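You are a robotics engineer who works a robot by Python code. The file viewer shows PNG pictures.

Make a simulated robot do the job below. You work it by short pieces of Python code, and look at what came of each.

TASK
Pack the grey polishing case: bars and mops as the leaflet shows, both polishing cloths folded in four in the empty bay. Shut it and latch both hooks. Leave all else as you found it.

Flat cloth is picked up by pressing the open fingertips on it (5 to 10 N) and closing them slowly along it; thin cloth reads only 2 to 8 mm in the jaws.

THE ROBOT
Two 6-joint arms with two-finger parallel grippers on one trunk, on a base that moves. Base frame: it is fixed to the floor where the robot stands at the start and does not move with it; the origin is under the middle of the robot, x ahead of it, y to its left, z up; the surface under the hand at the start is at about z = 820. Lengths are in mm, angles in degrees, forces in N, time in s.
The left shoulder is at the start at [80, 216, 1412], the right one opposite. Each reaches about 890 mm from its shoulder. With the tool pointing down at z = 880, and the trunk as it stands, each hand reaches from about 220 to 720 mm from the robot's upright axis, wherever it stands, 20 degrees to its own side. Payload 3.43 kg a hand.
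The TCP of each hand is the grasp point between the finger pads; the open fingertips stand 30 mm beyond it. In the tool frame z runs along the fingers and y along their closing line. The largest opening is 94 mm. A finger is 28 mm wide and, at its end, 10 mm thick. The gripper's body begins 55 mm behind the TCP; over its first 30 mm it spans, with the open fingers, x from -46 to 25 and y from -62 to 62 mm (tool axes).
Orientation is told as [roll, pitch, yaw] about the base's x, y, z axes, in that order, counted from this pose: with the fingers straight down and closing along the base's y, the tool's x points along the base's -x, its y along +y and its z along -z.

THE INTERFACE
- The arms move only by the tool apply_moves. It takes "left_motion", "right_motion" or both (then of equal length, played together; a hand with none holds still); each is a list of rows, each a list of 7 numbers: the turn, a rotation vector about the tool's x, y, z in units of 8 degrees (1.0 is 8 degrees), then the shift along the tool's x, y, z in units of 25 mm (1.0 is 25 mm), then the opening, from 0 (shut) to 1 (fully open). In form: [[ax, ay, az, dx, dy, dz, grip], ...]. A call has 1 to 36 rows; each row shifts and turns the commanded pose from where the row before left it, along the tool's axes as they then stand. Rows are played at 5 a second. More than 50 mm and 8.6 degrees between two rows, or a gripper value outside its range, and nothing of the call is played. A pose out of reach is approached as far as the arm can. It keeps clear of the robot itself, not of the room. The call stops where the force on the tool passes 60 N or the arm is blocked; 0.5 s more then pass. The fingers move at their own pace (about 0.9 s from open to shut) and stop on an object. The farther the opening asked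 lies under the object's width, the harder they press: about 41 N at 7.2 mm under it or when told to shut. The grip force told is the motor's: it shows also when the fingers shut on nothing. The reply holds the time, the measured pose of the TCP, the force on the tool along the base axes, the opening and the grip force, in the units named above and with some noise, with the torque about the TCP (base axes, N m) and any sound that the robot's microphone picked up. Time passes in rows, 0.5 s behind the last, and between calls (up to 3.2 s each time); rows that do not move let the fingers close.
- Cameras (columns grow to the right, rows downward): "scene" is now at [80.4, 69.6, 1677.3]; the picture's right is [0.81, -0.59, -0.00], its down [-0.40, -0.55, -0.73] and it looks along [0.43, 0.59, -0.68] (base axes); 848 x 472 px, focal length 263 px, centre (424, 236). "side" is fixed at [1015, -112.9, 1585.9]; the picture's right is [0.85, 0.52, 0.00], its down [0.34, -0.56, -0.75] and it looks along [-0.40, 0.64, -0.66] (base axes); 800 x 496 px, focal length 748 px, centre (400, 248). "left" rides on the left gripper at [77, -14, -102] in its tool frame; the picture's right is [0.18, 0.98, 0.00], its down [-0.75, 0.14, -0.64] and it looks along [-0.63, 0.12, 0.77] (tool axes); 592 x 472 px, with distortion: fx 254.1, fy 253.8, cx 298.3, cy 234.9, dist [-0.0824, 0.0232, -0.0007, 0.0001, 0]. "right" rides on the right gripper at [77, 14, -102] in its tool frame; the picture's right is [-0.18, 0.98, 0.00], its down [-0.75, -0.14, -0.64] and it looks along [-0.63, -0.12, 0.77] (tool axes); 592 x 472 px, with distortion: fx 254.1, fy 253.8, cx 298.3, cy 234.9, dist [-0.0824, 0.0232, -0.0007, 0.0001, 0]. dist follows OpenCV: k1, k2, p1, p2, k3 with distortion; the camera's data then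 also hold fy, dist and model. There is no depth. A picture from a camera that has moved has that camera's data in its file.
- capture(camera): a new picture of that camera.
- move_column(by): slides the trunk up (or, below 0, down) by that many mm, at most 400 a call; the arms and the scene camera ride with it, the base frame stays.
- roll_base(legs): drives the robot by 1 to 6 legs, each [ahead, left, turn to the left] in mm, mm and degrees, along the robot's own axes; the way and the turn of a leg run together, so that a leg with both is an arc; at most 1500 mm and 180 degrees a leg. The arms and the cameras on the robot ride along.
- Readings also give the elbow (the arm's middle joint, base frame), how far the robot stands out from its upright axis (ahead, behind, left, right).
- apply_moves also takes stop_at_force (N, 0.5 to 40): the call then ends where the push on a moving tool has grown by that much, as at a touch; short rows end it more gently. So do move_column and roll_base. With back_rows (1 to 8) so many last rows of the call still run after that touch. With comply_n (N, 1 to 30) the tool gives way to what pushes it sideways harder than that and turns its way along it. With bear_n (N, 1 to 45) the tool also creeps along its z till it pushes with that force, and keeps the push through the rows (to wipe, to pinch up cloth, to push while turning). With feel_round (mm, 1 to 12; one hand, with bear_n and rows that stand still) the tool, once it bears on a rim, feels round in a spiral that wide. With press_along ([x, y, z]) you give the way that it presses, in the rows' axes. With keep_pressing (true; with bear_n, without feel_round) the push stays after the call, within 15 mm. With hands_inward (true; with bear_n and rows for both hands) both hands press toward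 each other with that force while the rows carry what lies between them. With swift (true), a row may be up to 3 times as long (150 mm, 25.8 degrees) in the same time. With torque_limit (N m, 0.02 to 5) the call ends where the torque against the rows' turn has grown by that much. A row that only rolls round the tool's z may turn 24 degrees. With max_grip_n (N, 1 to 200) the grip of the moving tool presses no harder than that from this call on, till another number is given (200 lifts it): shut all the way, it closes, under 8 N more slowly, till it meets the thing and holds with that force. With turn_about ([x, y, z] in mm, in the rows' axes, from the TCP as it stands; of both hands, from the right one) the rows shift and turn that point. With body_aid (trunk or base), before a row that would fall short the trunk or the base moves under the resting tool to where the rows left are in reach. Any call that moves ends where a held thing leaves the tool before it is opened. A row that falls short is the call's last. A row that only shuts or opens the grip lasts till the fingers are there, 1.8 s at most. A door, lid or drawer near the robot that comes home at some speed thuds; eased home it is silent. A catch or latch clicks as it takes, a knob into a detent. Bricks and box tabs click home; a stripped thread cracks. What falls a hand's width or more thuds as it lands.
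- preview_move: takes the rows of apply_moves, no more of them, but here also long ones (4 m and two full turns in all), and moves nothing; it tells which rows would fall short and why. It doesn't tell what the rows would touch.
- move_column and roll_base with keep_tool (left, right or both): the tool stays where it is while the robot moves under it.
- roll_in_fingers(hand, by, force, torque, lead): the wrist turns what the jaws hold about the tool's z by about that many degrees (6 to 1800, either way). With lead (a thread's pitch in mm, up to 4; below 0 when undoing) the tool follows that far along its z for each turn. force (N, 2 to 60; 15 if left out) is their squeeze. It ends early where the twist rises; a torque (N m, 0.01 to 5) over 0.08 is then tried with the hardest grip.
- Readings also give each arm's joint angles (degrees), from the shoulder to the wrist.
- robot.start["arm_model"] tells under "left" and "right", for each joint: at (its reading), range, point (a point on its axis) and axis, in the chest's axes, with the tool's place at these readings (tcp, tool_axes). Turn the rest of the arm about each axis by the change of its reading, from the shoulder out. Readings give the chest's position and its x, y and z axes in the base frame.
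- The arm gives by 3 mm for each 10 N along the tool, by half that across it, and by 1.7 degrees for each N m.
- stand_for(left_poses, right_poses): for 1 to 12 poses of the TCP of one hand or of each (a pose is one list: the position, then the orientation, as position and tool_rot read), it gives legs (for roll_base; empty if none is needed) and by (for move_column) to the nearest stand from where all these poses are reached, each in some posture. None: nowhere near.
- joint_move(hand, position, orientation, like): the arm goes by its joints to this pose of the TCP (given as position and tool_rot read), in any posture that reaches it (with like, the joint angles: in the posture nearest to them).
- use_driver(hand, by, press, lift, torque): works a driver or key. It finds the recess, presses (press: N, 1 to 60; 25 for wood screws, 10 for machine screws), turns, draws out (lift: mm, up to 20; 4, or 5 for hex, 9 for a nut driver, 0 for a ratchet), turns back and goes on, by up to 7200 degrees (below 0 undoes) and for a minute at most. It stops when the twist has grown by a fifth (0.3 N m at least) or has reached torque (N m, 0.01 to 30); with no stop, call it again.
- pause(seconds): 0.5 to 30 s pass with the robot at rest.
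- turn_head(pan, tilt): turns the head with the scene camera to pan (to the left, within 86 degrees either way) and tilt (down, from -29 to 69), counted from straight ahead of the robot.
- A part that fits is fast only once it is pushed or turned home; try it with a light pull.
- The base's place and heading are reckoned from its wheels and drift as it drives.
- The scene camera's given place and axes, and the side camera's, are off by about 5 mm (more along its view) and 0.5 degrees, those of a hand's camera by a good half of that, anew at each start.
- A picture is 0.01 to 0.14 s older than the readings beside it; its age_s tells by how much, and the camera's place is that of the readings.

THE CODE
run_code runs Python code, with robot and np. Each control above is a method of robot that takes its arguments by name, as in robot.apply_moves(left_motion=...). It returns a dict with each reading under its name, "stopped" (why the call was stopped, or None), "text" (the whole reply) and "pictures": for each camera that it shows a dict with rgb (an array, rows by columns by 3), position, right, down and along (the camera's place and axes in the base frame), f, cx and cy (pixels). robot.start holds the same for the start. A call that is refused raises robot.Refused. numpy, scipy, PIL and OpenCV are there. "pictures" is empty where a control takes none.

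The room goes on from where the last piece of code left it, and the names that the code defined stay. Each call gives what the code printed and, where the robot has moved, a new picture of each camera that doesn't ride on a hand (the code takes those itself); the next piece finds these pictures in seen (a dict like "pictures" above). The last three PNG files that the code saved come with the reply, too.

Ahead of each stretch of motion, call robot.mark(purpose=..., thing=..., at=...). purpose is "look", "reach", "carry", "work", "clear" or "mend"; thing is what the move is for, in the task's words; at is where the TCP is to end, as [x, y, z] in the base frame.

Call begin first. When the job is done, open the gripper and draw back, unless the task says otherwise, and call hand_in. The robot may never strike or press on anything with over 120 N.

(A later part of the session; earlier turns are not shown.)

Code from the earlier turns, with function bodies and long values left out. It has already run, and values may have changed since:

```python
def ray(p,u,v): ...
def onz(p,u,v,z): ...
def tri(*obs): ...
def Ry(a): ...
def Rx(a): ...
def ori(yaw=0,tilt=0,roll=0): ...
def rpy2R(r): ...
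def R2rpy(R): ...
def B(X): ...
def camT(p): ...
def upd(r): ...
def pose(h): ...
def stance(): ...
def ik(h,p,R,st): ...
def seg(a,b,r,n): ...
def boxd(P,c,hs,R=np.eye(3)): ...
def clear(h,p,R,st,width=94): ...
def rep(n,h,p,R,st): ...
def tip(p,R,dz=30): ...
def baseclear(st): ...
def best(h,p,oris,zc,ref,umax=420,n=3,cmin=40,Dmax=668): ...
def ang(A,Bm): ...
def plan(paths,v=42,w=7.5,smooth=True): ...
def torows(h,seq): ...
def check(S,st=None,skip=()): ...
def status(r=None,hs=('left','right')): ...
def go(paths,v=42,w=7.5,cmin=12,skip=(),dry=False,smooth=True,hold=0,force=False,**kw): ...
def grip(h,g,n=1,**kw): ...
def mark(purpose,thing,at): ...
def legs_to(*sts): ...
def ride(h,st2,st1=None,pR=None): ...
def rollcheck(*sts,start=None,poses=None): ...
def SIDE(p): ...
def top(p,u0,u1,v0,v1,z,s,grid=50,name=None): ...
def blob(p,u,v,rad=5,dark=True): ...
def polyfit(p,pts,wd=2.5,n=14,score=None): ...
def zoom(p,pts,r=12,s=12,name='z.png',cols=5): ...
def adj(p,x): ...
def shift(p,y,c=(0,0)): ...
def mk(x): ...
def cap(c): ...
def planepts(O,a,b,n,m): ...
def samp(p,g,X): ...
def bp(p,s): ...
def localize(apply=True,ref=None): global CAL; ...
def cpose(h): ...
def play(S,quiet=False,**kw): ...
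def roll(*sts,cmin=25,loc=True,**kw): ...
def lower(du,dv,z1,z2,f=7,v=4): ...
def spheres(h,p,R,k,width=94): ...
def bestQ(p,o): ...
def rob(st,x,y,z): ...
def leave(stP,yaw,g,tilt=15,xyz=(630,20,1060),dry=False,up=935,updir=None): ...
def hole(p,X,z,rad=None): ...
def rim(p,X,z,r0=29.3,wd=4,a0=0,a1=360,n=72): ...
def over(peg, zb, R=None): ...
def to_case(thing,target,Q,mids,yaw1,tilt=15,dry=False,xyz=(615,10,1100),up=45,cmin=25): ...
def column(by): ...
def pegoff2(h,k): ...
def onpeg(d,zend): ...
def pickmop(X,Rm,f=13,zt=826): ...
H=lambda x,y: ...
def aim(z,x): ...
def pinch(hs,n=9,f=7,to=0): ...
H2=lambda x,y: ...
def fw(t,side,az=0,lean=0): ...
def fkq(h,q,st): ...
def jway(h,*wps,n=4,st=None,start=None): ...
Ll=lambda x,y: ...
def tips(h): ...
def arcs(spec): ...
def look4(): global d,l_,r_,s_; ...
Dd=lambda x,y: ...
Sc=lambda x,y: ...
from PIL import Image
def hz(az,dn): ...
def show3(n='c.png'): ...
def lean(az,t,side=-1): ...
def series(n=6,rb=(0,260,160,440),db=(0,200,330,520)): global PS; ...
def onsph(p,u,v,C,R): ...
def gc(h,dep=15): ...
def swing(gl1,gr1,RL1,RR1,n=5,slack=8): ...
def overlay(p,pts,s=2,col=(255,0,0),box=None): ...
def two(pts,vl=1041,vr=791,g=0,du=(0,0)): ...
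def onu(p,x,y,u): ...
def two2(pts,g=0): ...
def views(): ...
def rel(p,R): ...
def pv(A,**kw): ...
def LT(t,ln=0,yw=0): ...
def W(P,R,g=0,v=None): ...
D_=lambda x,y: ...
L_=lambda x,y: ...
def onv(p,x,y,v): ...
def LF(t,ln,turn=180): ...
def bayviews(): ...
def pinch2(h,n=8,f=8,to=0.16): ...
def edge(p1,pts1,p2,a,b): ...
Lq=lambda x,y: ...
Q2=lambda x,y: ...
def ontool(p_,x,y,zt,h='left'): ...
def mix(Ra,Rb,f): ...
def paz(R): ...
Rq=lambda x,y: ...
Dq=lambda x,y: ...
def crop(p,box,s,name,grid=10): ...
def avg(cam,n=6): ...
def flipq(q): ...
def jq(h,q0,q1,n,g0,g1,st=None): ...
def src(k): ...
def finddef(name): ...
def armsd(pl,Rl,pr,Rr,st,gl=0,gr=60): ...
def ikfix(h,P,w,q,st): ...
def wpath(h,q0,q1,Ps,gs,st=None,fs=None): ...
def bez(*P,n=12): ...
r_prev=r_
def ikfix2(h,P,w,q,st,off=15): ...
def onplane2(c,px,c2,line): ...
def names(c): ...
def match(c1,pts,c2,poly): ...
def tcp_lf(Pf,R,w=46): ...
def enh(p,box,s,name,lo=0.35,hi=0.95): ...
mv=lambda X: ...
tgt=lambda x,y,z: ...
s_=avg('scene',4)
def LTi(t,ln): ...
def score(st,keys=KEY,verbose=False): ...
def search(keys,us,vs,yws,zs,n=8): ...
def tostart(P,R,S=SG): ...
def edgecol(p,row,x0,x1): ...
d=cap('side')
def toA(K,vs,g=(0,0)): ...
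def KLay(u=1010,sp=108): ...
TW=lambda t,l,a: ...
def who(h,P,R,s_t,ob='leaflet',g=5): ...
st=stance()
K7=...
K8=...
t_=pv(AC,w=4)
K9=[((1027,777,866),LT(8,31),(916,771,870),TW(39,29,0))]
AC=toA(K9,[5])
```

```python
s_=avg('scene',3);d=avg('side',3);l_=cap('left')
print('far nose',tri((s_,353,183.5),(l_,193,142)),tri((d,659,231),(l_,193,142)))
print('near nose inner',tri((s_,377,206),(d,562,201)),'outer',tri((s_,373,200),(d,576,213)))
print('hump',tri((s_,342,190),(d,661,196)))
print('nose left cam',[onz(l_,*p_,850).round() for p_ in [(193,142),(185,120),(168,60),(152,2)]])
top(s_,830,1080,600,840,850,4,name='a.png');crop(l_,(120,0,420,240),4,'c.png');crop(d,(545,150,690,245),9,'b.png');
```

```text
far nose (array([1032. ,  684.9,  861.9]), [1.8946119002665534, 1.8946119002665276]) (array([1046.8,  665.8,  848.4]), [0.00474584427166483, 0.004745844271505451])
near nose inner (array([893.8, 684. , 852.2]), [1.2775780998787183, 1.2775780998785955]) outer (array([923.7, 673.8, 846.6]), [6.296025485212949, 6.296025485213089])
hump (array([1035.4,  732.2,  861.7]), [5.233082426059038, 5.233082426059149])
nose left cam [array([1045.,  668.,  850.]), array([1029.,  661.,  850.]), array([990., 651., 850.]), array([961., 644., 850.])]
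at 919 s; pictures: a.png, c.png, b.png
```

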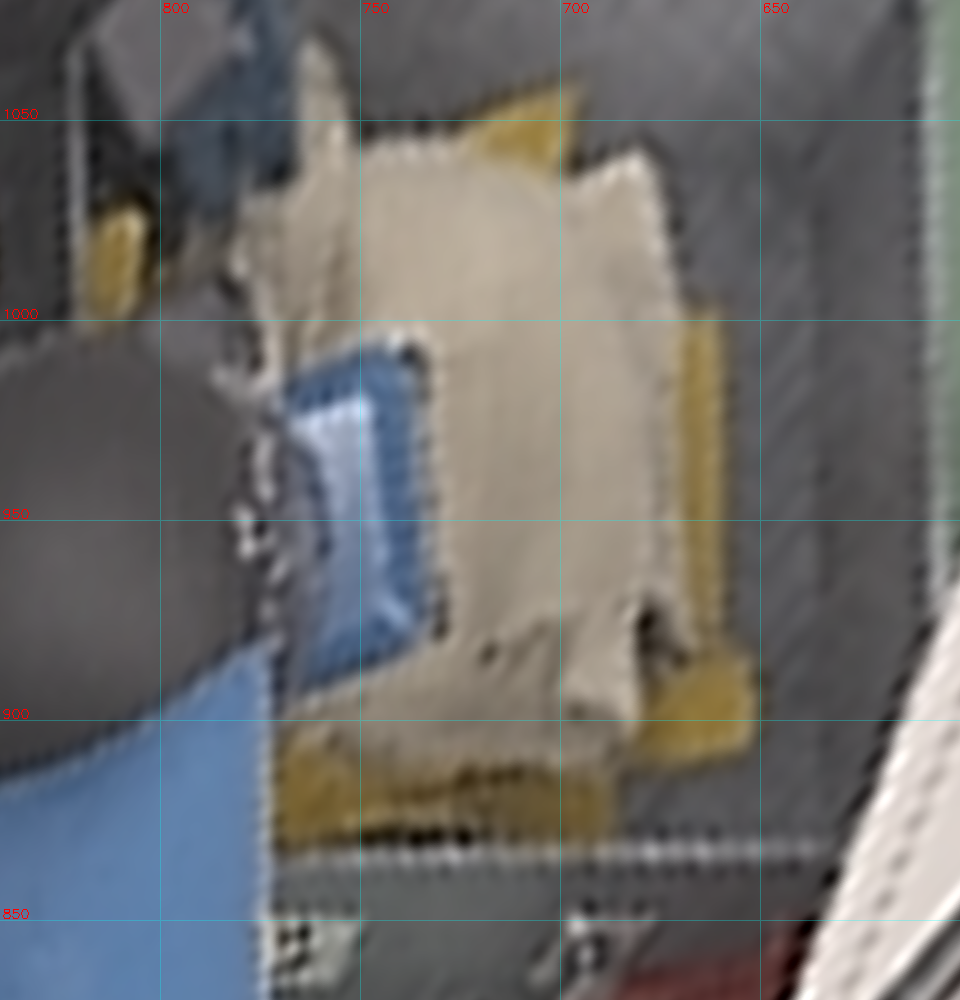

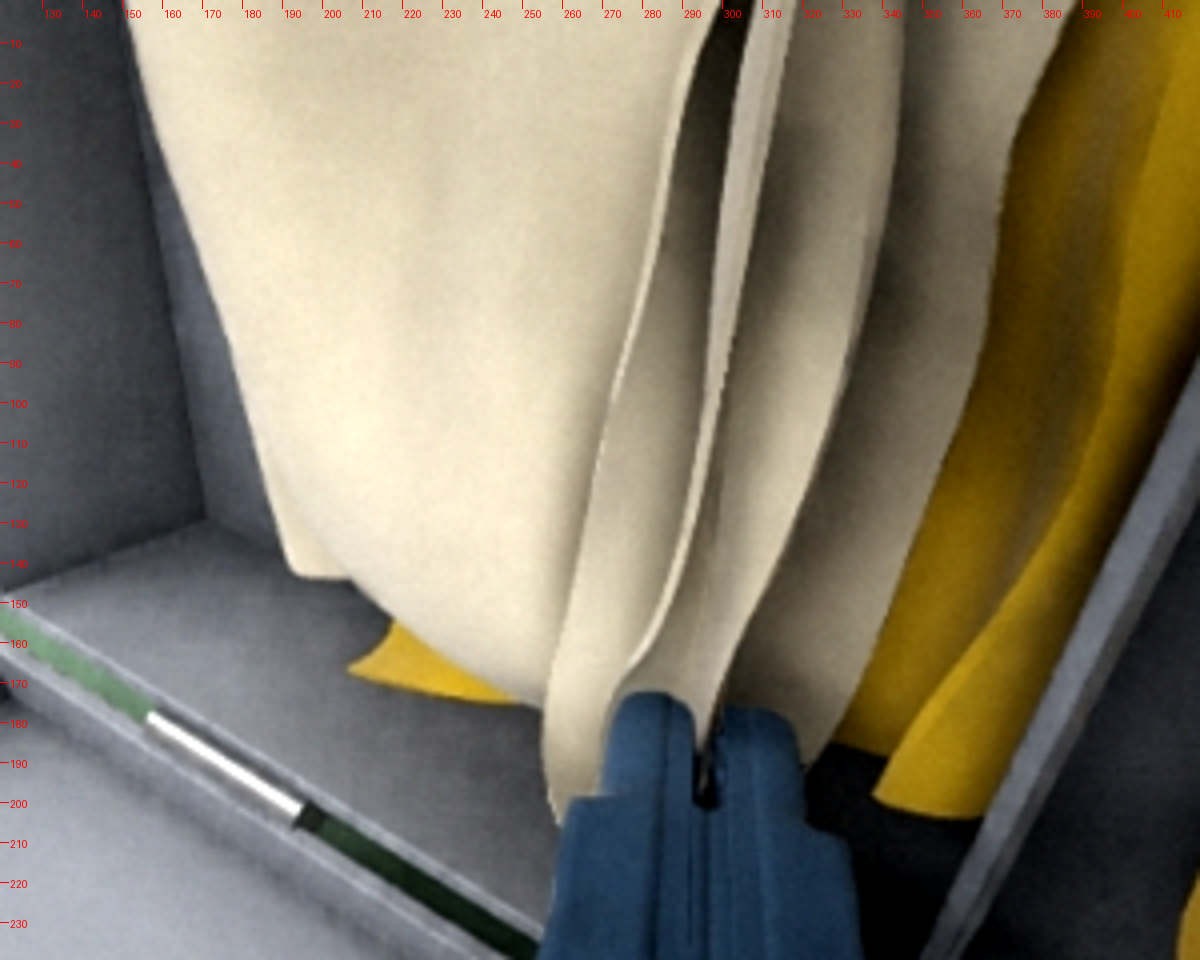

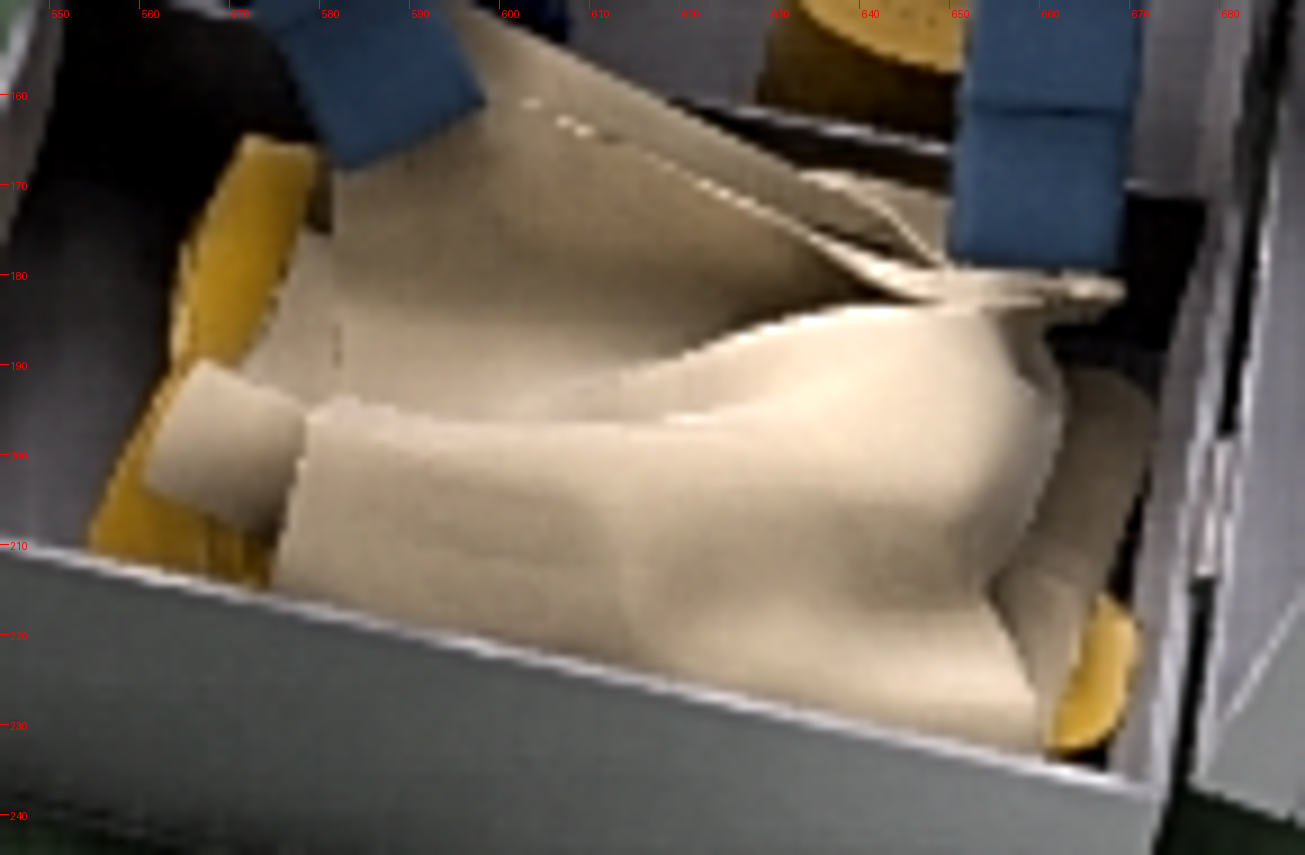

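```python
K10=[((1027,777,866),LT(8,30),(916,772,870),TW(39,29,0)),
     ((1027,778,868),LT(8,28),(916,774,871),TW(39,29,0)),
     ((1026,788,882),LT(8,26),(910,786,884),TW(39,29,0)),
     ((1022,800,915),LT(8,24),(890,805,915),TW(39,27,0)),
     ((1012,800,965),LT(8,15),(855,815,975),TW(36,22,0))]
print(score(st,K10,verbose=True))
AC=toA(K10,[0.4,1.0,6,12,18])
gs=[0.12,0.2,0.2,0.2,0.2]
AC={h:[(w[0],w[1],g,w[3]) for w,g in zip(AC[h],gs)] for h in AC}
go(AC,dry=True,w=4);t_=pv(AC,w=4);print(t_);assert 'every row' in t_
mark('clear','cream polishing cloth',AC['left'][-1][0])
go(AC,w=4,cmin=3)
show3()
crop(d,(520,100,700,270),6,'b.png');top(l_,830,1080,600,840,850,4,name='a.png');
```

```text
20 [  8.  45.   0.  60.  22. -83.  31.] 627 {'lid': 16, 'table': 35, 'cdiv': 6} [-40.  35.   0.  71. -28. -67.  -4.] 598 {'table': 35, 'cfront': 17, 'cdiv': 13}
21 [  7.  46.   0.  59.  20. -84.  32.] 628 {'lid': 17, 'table': 37, 'cdiv': 8} [-40.  35.   0.  71. -28. -67.  -4.] 598 {'table': 36, 'cfront': 18, 'cdiv': 12}
23 [  7.  46.   0.  62.  19. -88.  32.] 621 {'lid': 21, 'table': 52, 'cdiv': 5} [-41.  35.   0.  74. -28. -70.  -4.] 588 {'table': 49, 'cfront': 32, 'cdiv': 7}
21 [  8.  47.   0.  68.  17. -95.  34.] 607 {'lid': 31, 'cdiv': 29} [-43.  33.   0.  83. -26. -78.  -5.] 560 {'cfront': 38, 'cdiv': 23}
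-7 [   4.   52.    0.   68.    9. -106.   35.] 605 {'lid': 52} [-43.  35.   0.  95. -22. -94.  -8.] 517 {}
-2.413958641220333
check {'left': {'rows': 18, 'clear': (6, 'cdiv', 8), 'D': 627, 'bad': []}, 'right': {'rows': 18, 'clear': (8, 'cdiv', 9), 'D': 598, 'bad': []}, 'arms': -7}
every row is in reach
check {'left': {'rows': 18, 'clear': (6, 'cdiv', 8), 'D': 627, 'bad': []}, 'right': {'rows': 18, 'clear': (8, 'cdiv', 9), 'D': 598, 'bad': []}, 'arms': -7}
Traceback (most recent call last):
  File "code315", line 13, in <module>
    go(AC,w=4,cmin=3)
    ~~^^^^^^^^^^^^^^^
AssertionError: path not clear
at 919 s; pictures: scene, side
```

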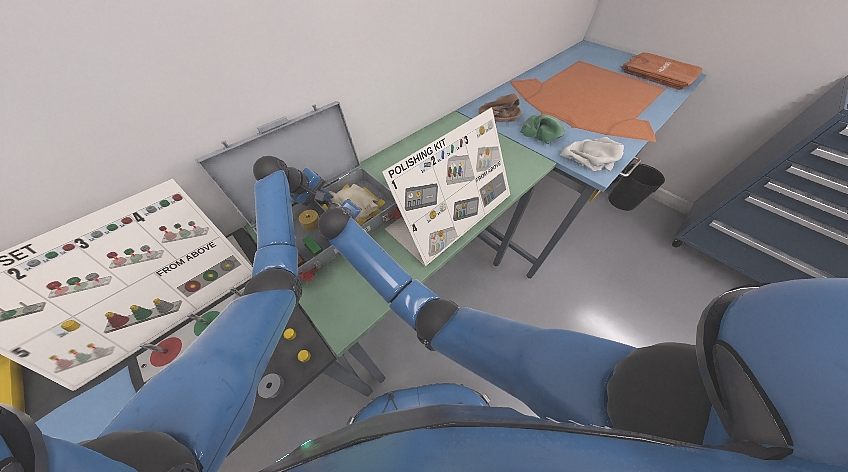

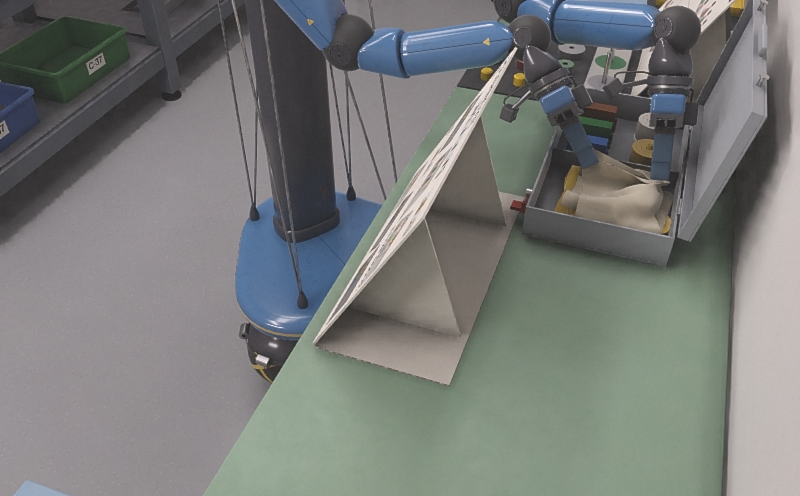

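```python
K10[3]=((1022,802,915),LT(8,26),(890,803,913),TW(39,26,0))
K10[4]=((1016,812,958),LT(8,27),(865,806,945),TW(39,22,0))
print(score(st,K10[3:],verbose=True))
AC=toA(K10,[0.4,1.0,6,12,15])
AC={h:[(w[0],w[1],g,w[3]) for w,g in zip(AC[h],gs)] for h in AC}
t_=pv(AC,w=4);print(t_);assert 'every row' in t_
mark('clear','cream polishing cloth',AC['left'][-1][0])
go(AC,w=4,cmin=3)
show3()
crop(d,(520,100,700,270),6,'b.png');top(l_,830,1080,600,840,850,4,name='a.png');
```

```text
28 [  8.  46.   0.  69.  19. -95.  33.] 603 {'lid': 30, 'cdiv': 28} [-42.  33.   0.  83. -25. -78.  -5.] 560 {'cfront': 37, 'cdiv': 22}
39 [   9.   47.    0.   75.   21. -101.   35.] 585 {'lid': 44} [-42.  32.   0.  93. -21. -86.  -7.] 524 {'cfront': 55, 'cdiv': 55}
28.05579873510476
every row is in reach
left [1011.   824.7  984.1] [-26.9  -7.2   3.7] w 18.5 g 0.2 F [-0.9 -0.4  1.2]
right [845.9 814.9 965.7] [-27.9 -35.7  17.2] w 18.5 g 0.1 F [ 1.5 -3.7 -1.2]
t 922.5 stopped None stance [ 273.4 1038.4  -35.  1252.3]
  > left joints allow a turn about the tool's z of: [200.0, -130.0]
  > right joints allow a turn about the tool's z of: [180.0, -160.0]
  > stops so far: 1
at 923 s; pictures: scene, side, c.png, b.png, a.png
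```

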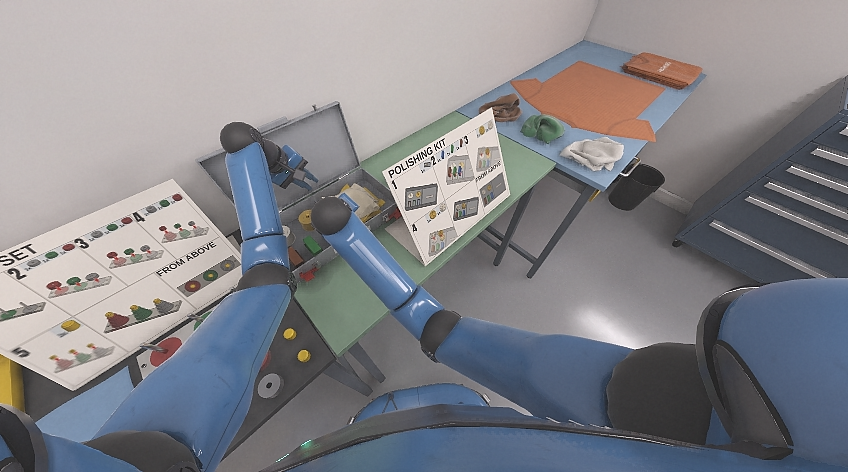

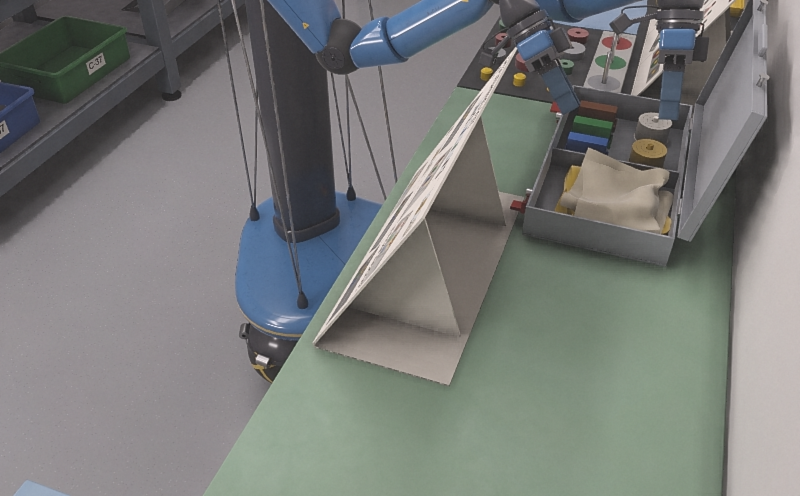

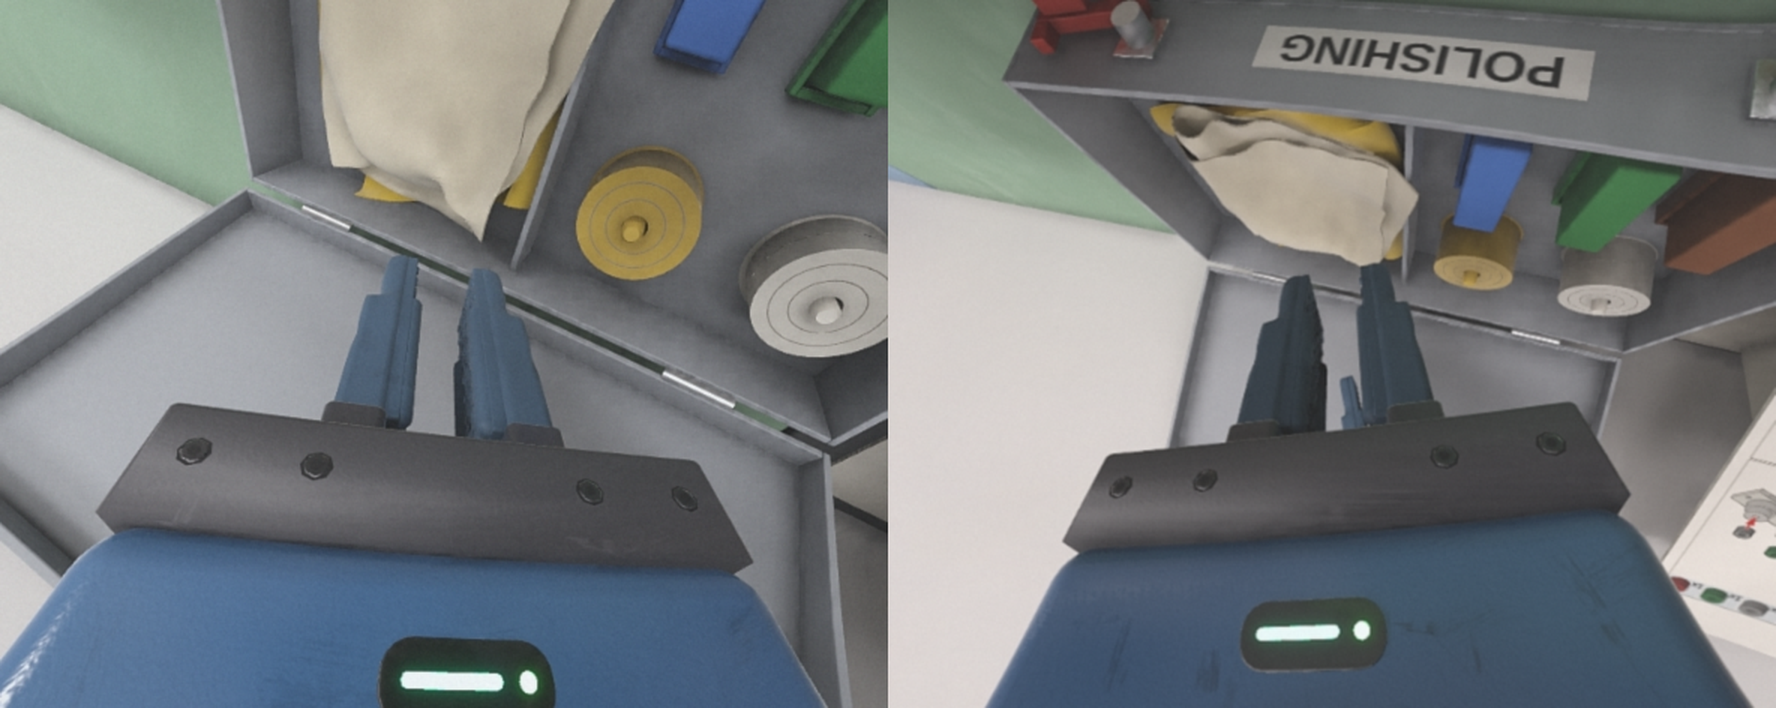

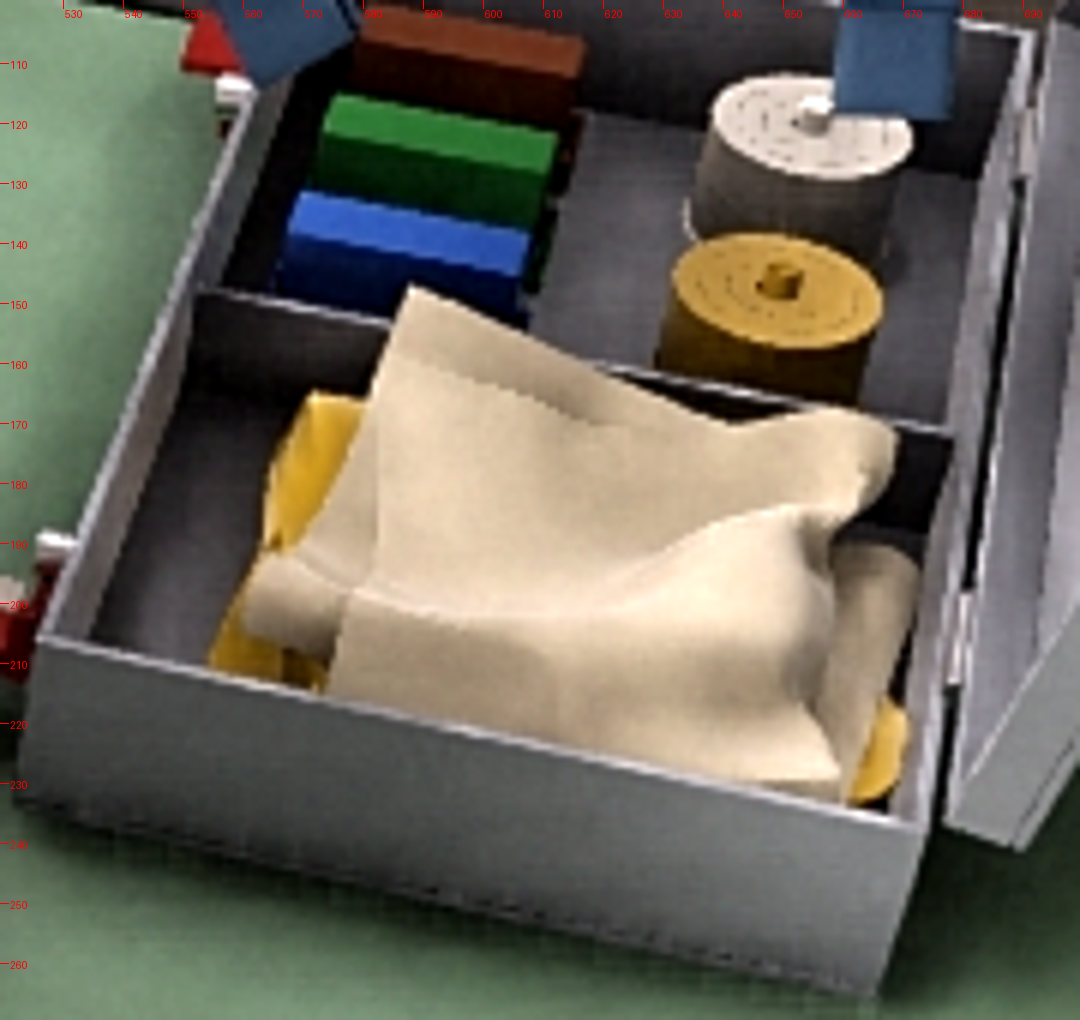

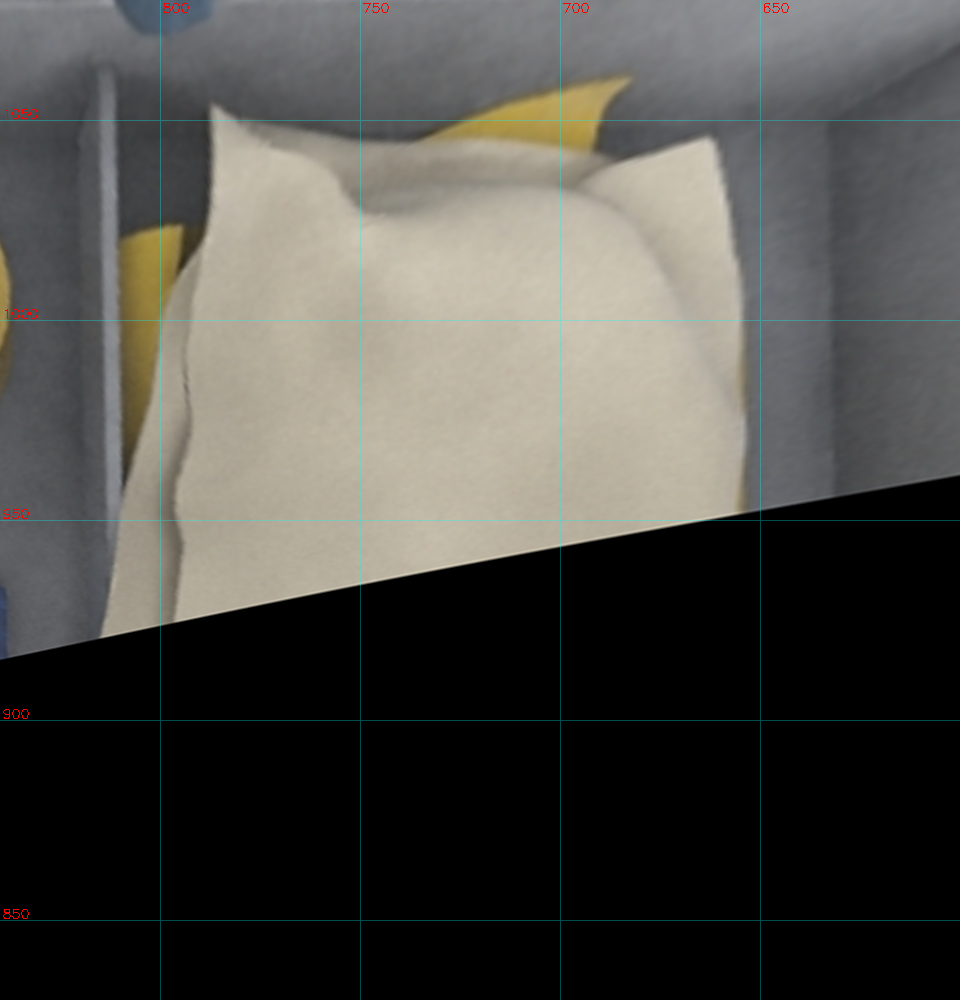

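```python
r_=avg('right',3);l_=avg('left',2);d=avg('side',3)
crop(r_,(160,40,400,200),6,'a.png');crop(l_,(190,0,430,190),5,'c.png')
print('inner corner',tri((r_,353,132),(d,588,147.5)))
print('outer corner',tri((r_,333,111),(d,583,159)))
print('far end',tri((l_,321,160),(d,668,174)),tri((l_,321,160),(r_,322,177)))
print('far nose',tri((l_,222,110),(d,659,229)))
print('inner nose',tri((r_,191,80),(d,561,199)))
print('outer nose',tri((r_,208,107),(d,577,205)))
```

```text
inner corner (array([907.9, 824.4, 870.8]), [1.655523808844247, 1.6555238088445214])
outer corner (array([904.5, 805.2, 858. ]), [1.0454205716104923, 1.0454205716104668])
far end (array([1042.6,  793.3,  868.5]), [0.808250043872825, 0.8082500438729927]) (array([1047.7,  789.4,  858.4]), [0.8496853900880447, 0.8496853900879736])
far nose (array([1045.1,  665. ,  852.3]), [0.9671017274965689, 0.9671017274965591])
inner nose (array([890.9, 680.8, 857.2]), [0.0576748048164323, 0.0576748048163481])
outer nose (array([920.6, 678.9, 857.4]), [4.31972674923192, 4.319726749231595])
at 923 s; pictures: a.png, c.png
```

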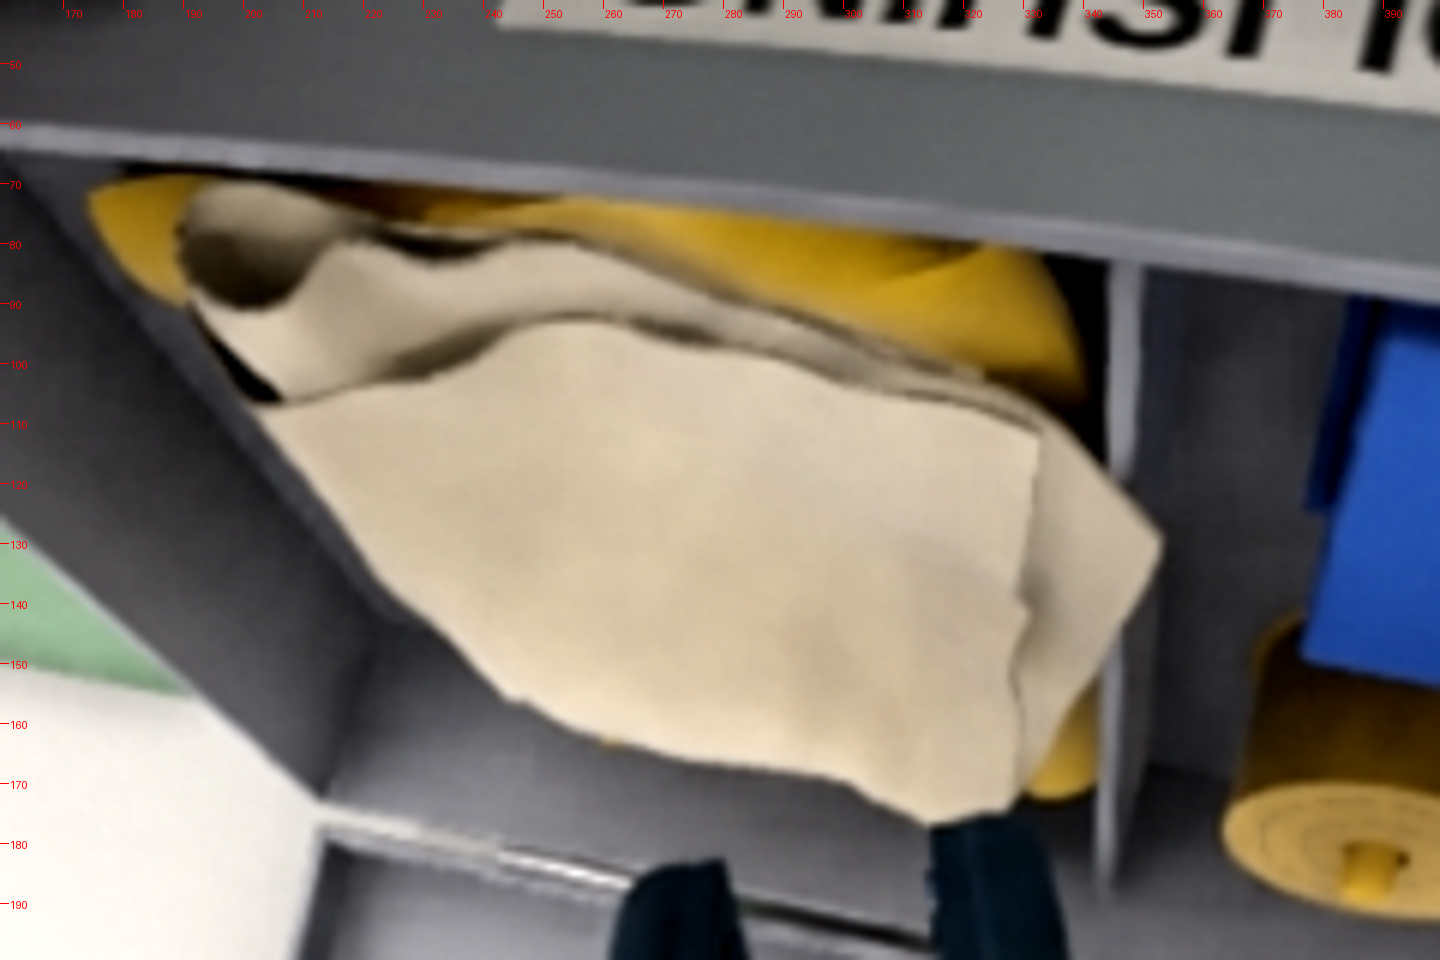

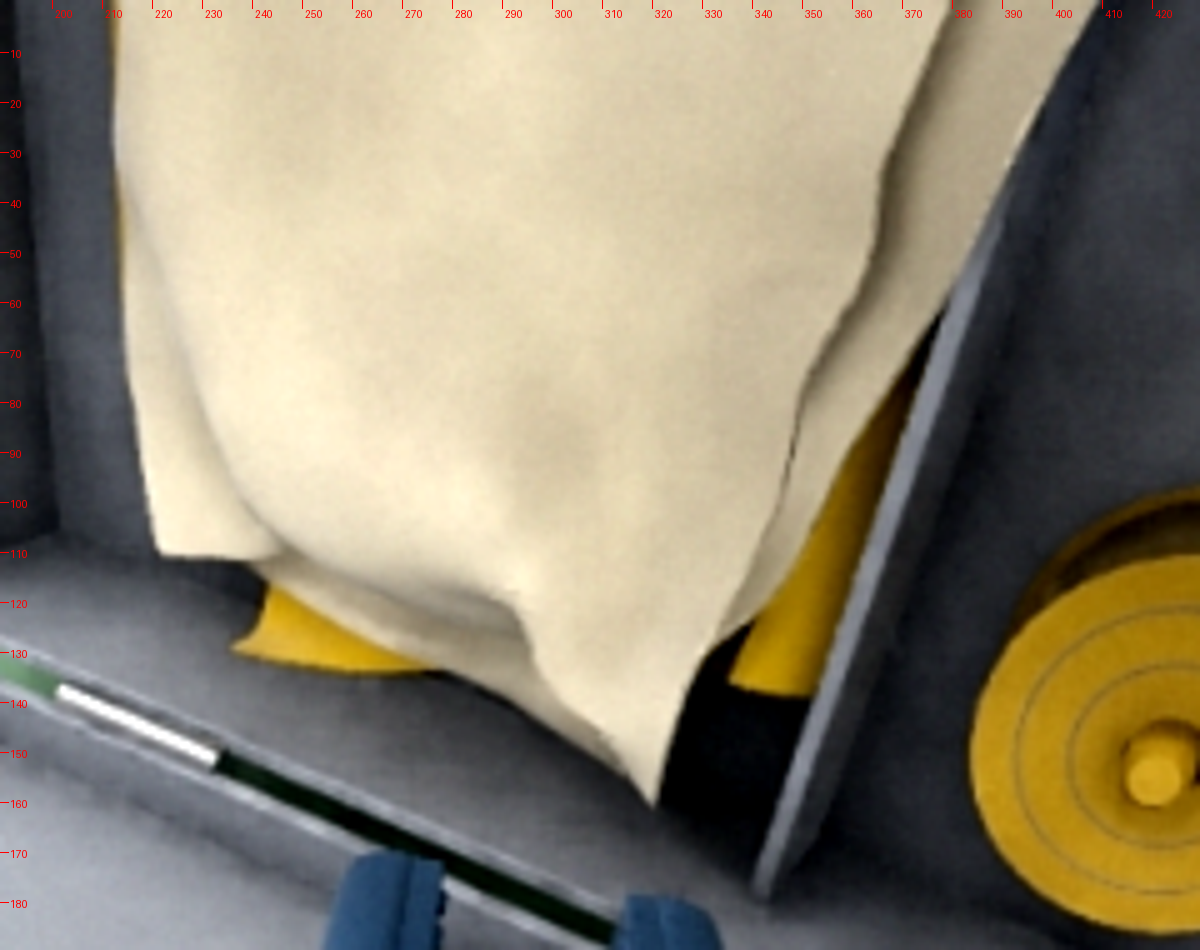

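```python
d=avg('side',6);s_=avg('scene',6)
crop(d,(670,0,800,250),5,'a.png');crop(s_,(180,85,380,240),7,'b.png')
Image.fromarray(r_prev['rgb']).save('tmp.png') if False else None
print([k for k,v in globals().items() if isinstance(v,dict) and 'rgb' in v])
```

```text
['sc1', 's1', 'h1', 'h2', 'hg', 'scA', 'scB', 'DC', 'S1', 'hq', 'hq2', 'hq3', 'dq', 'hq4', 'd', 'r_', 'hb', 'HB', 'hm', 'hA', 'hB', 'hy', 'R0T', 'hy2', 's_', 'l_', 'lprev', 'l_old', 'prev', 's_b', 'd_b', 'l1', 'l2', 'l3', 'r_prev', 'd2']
at 923 s; pictures: a.png, b.png
```

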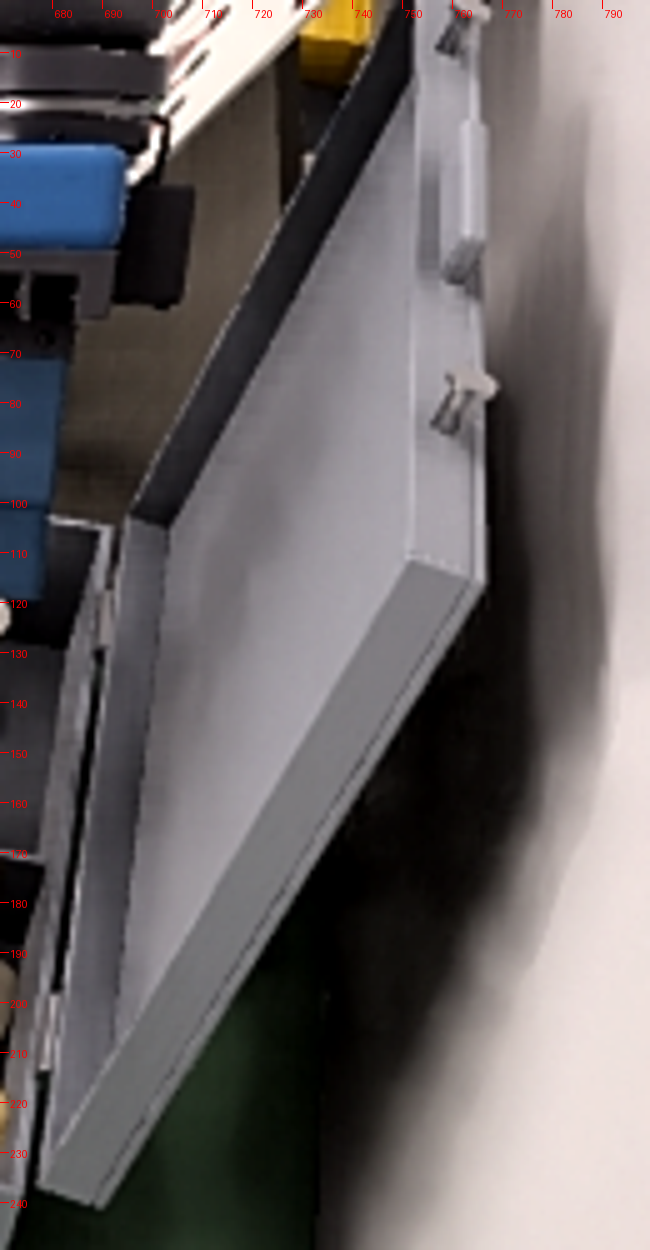

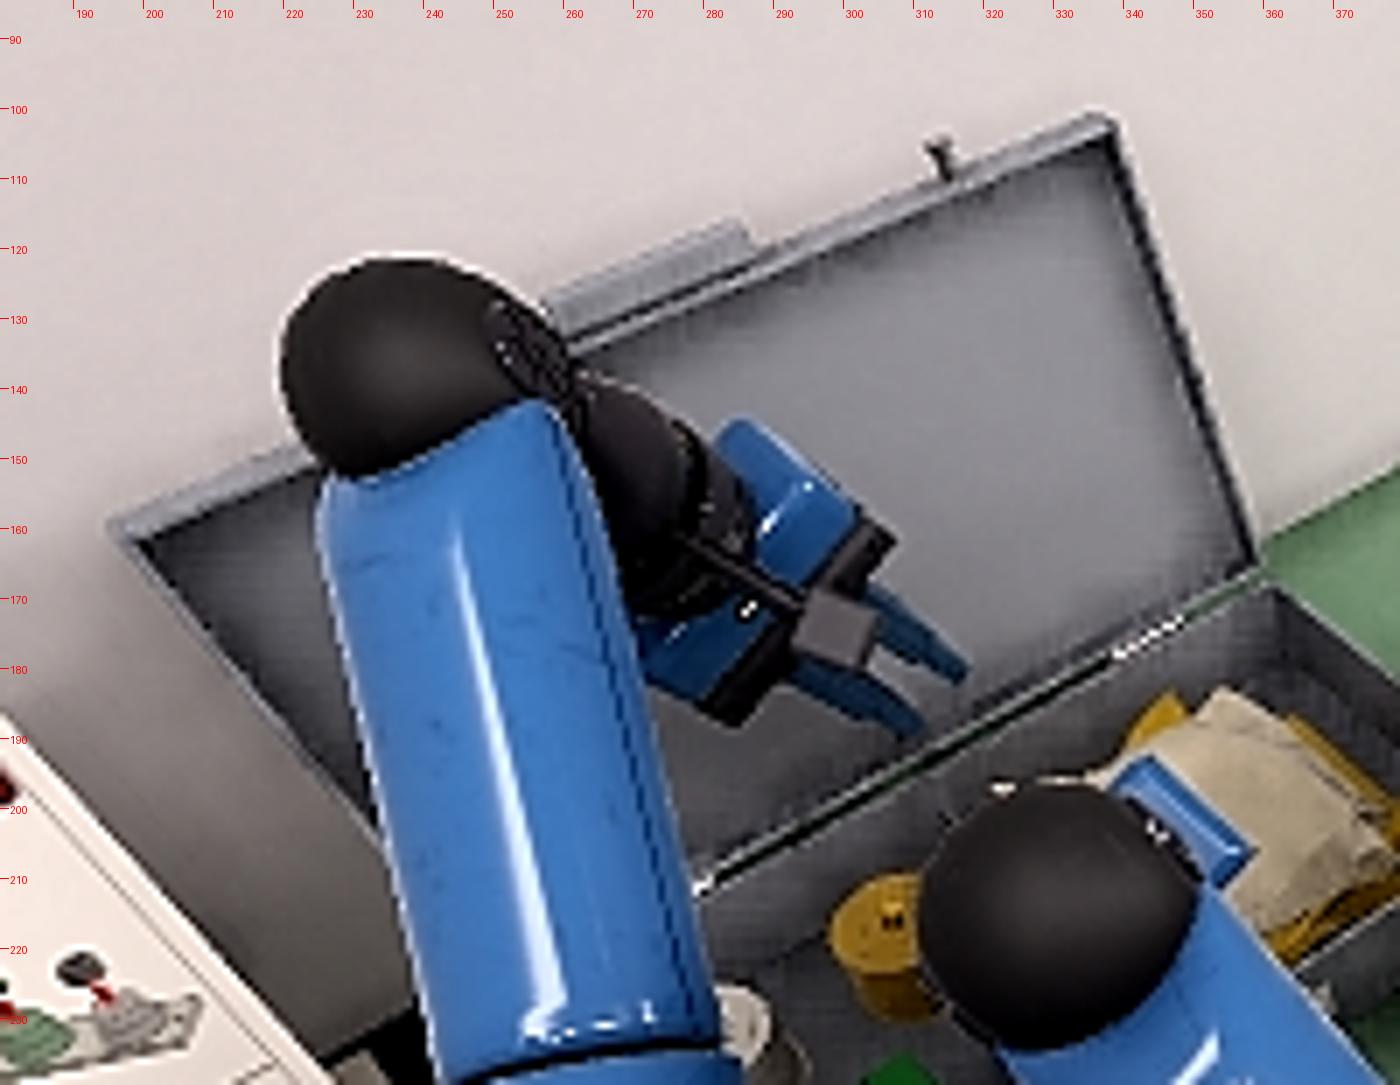

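```python
r_=avg('right',2);l_=avg('left',2)
print('hinge R',tri((l_,217,145),(r_,264,187)),tri((l_,217,145),(d,677.5,205)))
print('hinge L',tri((l_,465,259),(r_,432,224)),tri((l_,465,259),(d,691,123)))
for nm,a,b in [('lid inner',(752,110),(339,102)),('lid outer',(766.5,115.5),(336,100.5)),('tab top',(764.5,47.5),(285,116)),('tab base',(760,54.5),(288,121.5)),('pin head',(766,77),(313.5,105)),('pin base',(758.5,84),(315,110))]:
    print(nm,tri((d,*a),(s_,*b)))
def onv(c,x,y,v):
    o,dd=ray(c,x,y);return o+dd*(v-o[1])/dd[1]
for nm,a,v in [('inner',(752,110),618),('outer',(766.5,115.5),618),('hinge in',(677,237),618),('hinge out',(690,241),618),('case back top',(672.5,238),618),('case front top',(526,205.5),618),('tab top a',(762,47),779),('tab top b',(766.8,48),779),('tab base a',(758,54.5),779),('tab base b',(762.5,56),779)]: print(nm,onv(d,*a,v).round(1))
crop(d,(745,15,785,125),12,'a.png');crop(r_,(70,0,220,70),9,'b.png');crop(d,(500,180,545,222),22,'c.png');
```

```text
hinge R (array([1056.2,  703. ,  892.1]), [8.485336931155228, 8.485336931155024]) (array([1063. ,  687.6,  887.5]), [0.1423987663210876, 0.14239876632124496])
hinge L (array([1057.9,  941.7,  885.9]), [0.36391539637039955, 0.3639153963702132]) (array([1063.8,  944.9,  880.9]), [1.8565079548009131, 1.8565079548009713])
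lid inner (array([1107.6,  622.5, 1097.5]), [1.6982000172686293, 1.6982000172687368])
lid outer (array([1126.1,  621.8, 1094.3]), [1.1330422870922425, 1.133042287092017])
tab top (array([1118.2,  782.3, 1110.5]), [0.4565278548279605, 0.4565278548282134])
tab base (array([1114.8,  782.6, 1097.6]), [2.238747970343254, 2.2387479703437987])
pin head (array([1120.6,  695.4, 1109.2]), [1.1137022857845194, 1.113702285784202])
pin base (array([1115.3,  697.7, 1097. ]), [0.6919073565119481, 0.6919073565122433])
inner [1107.9  618.  1101.4]
outer [1126.1  618.  1097.4]
hinge in [1069.9  618.   881.5]
hinge out [1088.6  618.   879.5]
case back top [1064.4  618.   877.9]
case front top [846.4 618.  877.8]
tab top a [1114.7  779.  1112.6]
tab top b [1121.   779.  1112.2]
tab base a [1112.9  779.  1101. ]
tab base b [1119.2  779.  1099.8]
at 923 s; pictures: a.png, b.png, c.png
```

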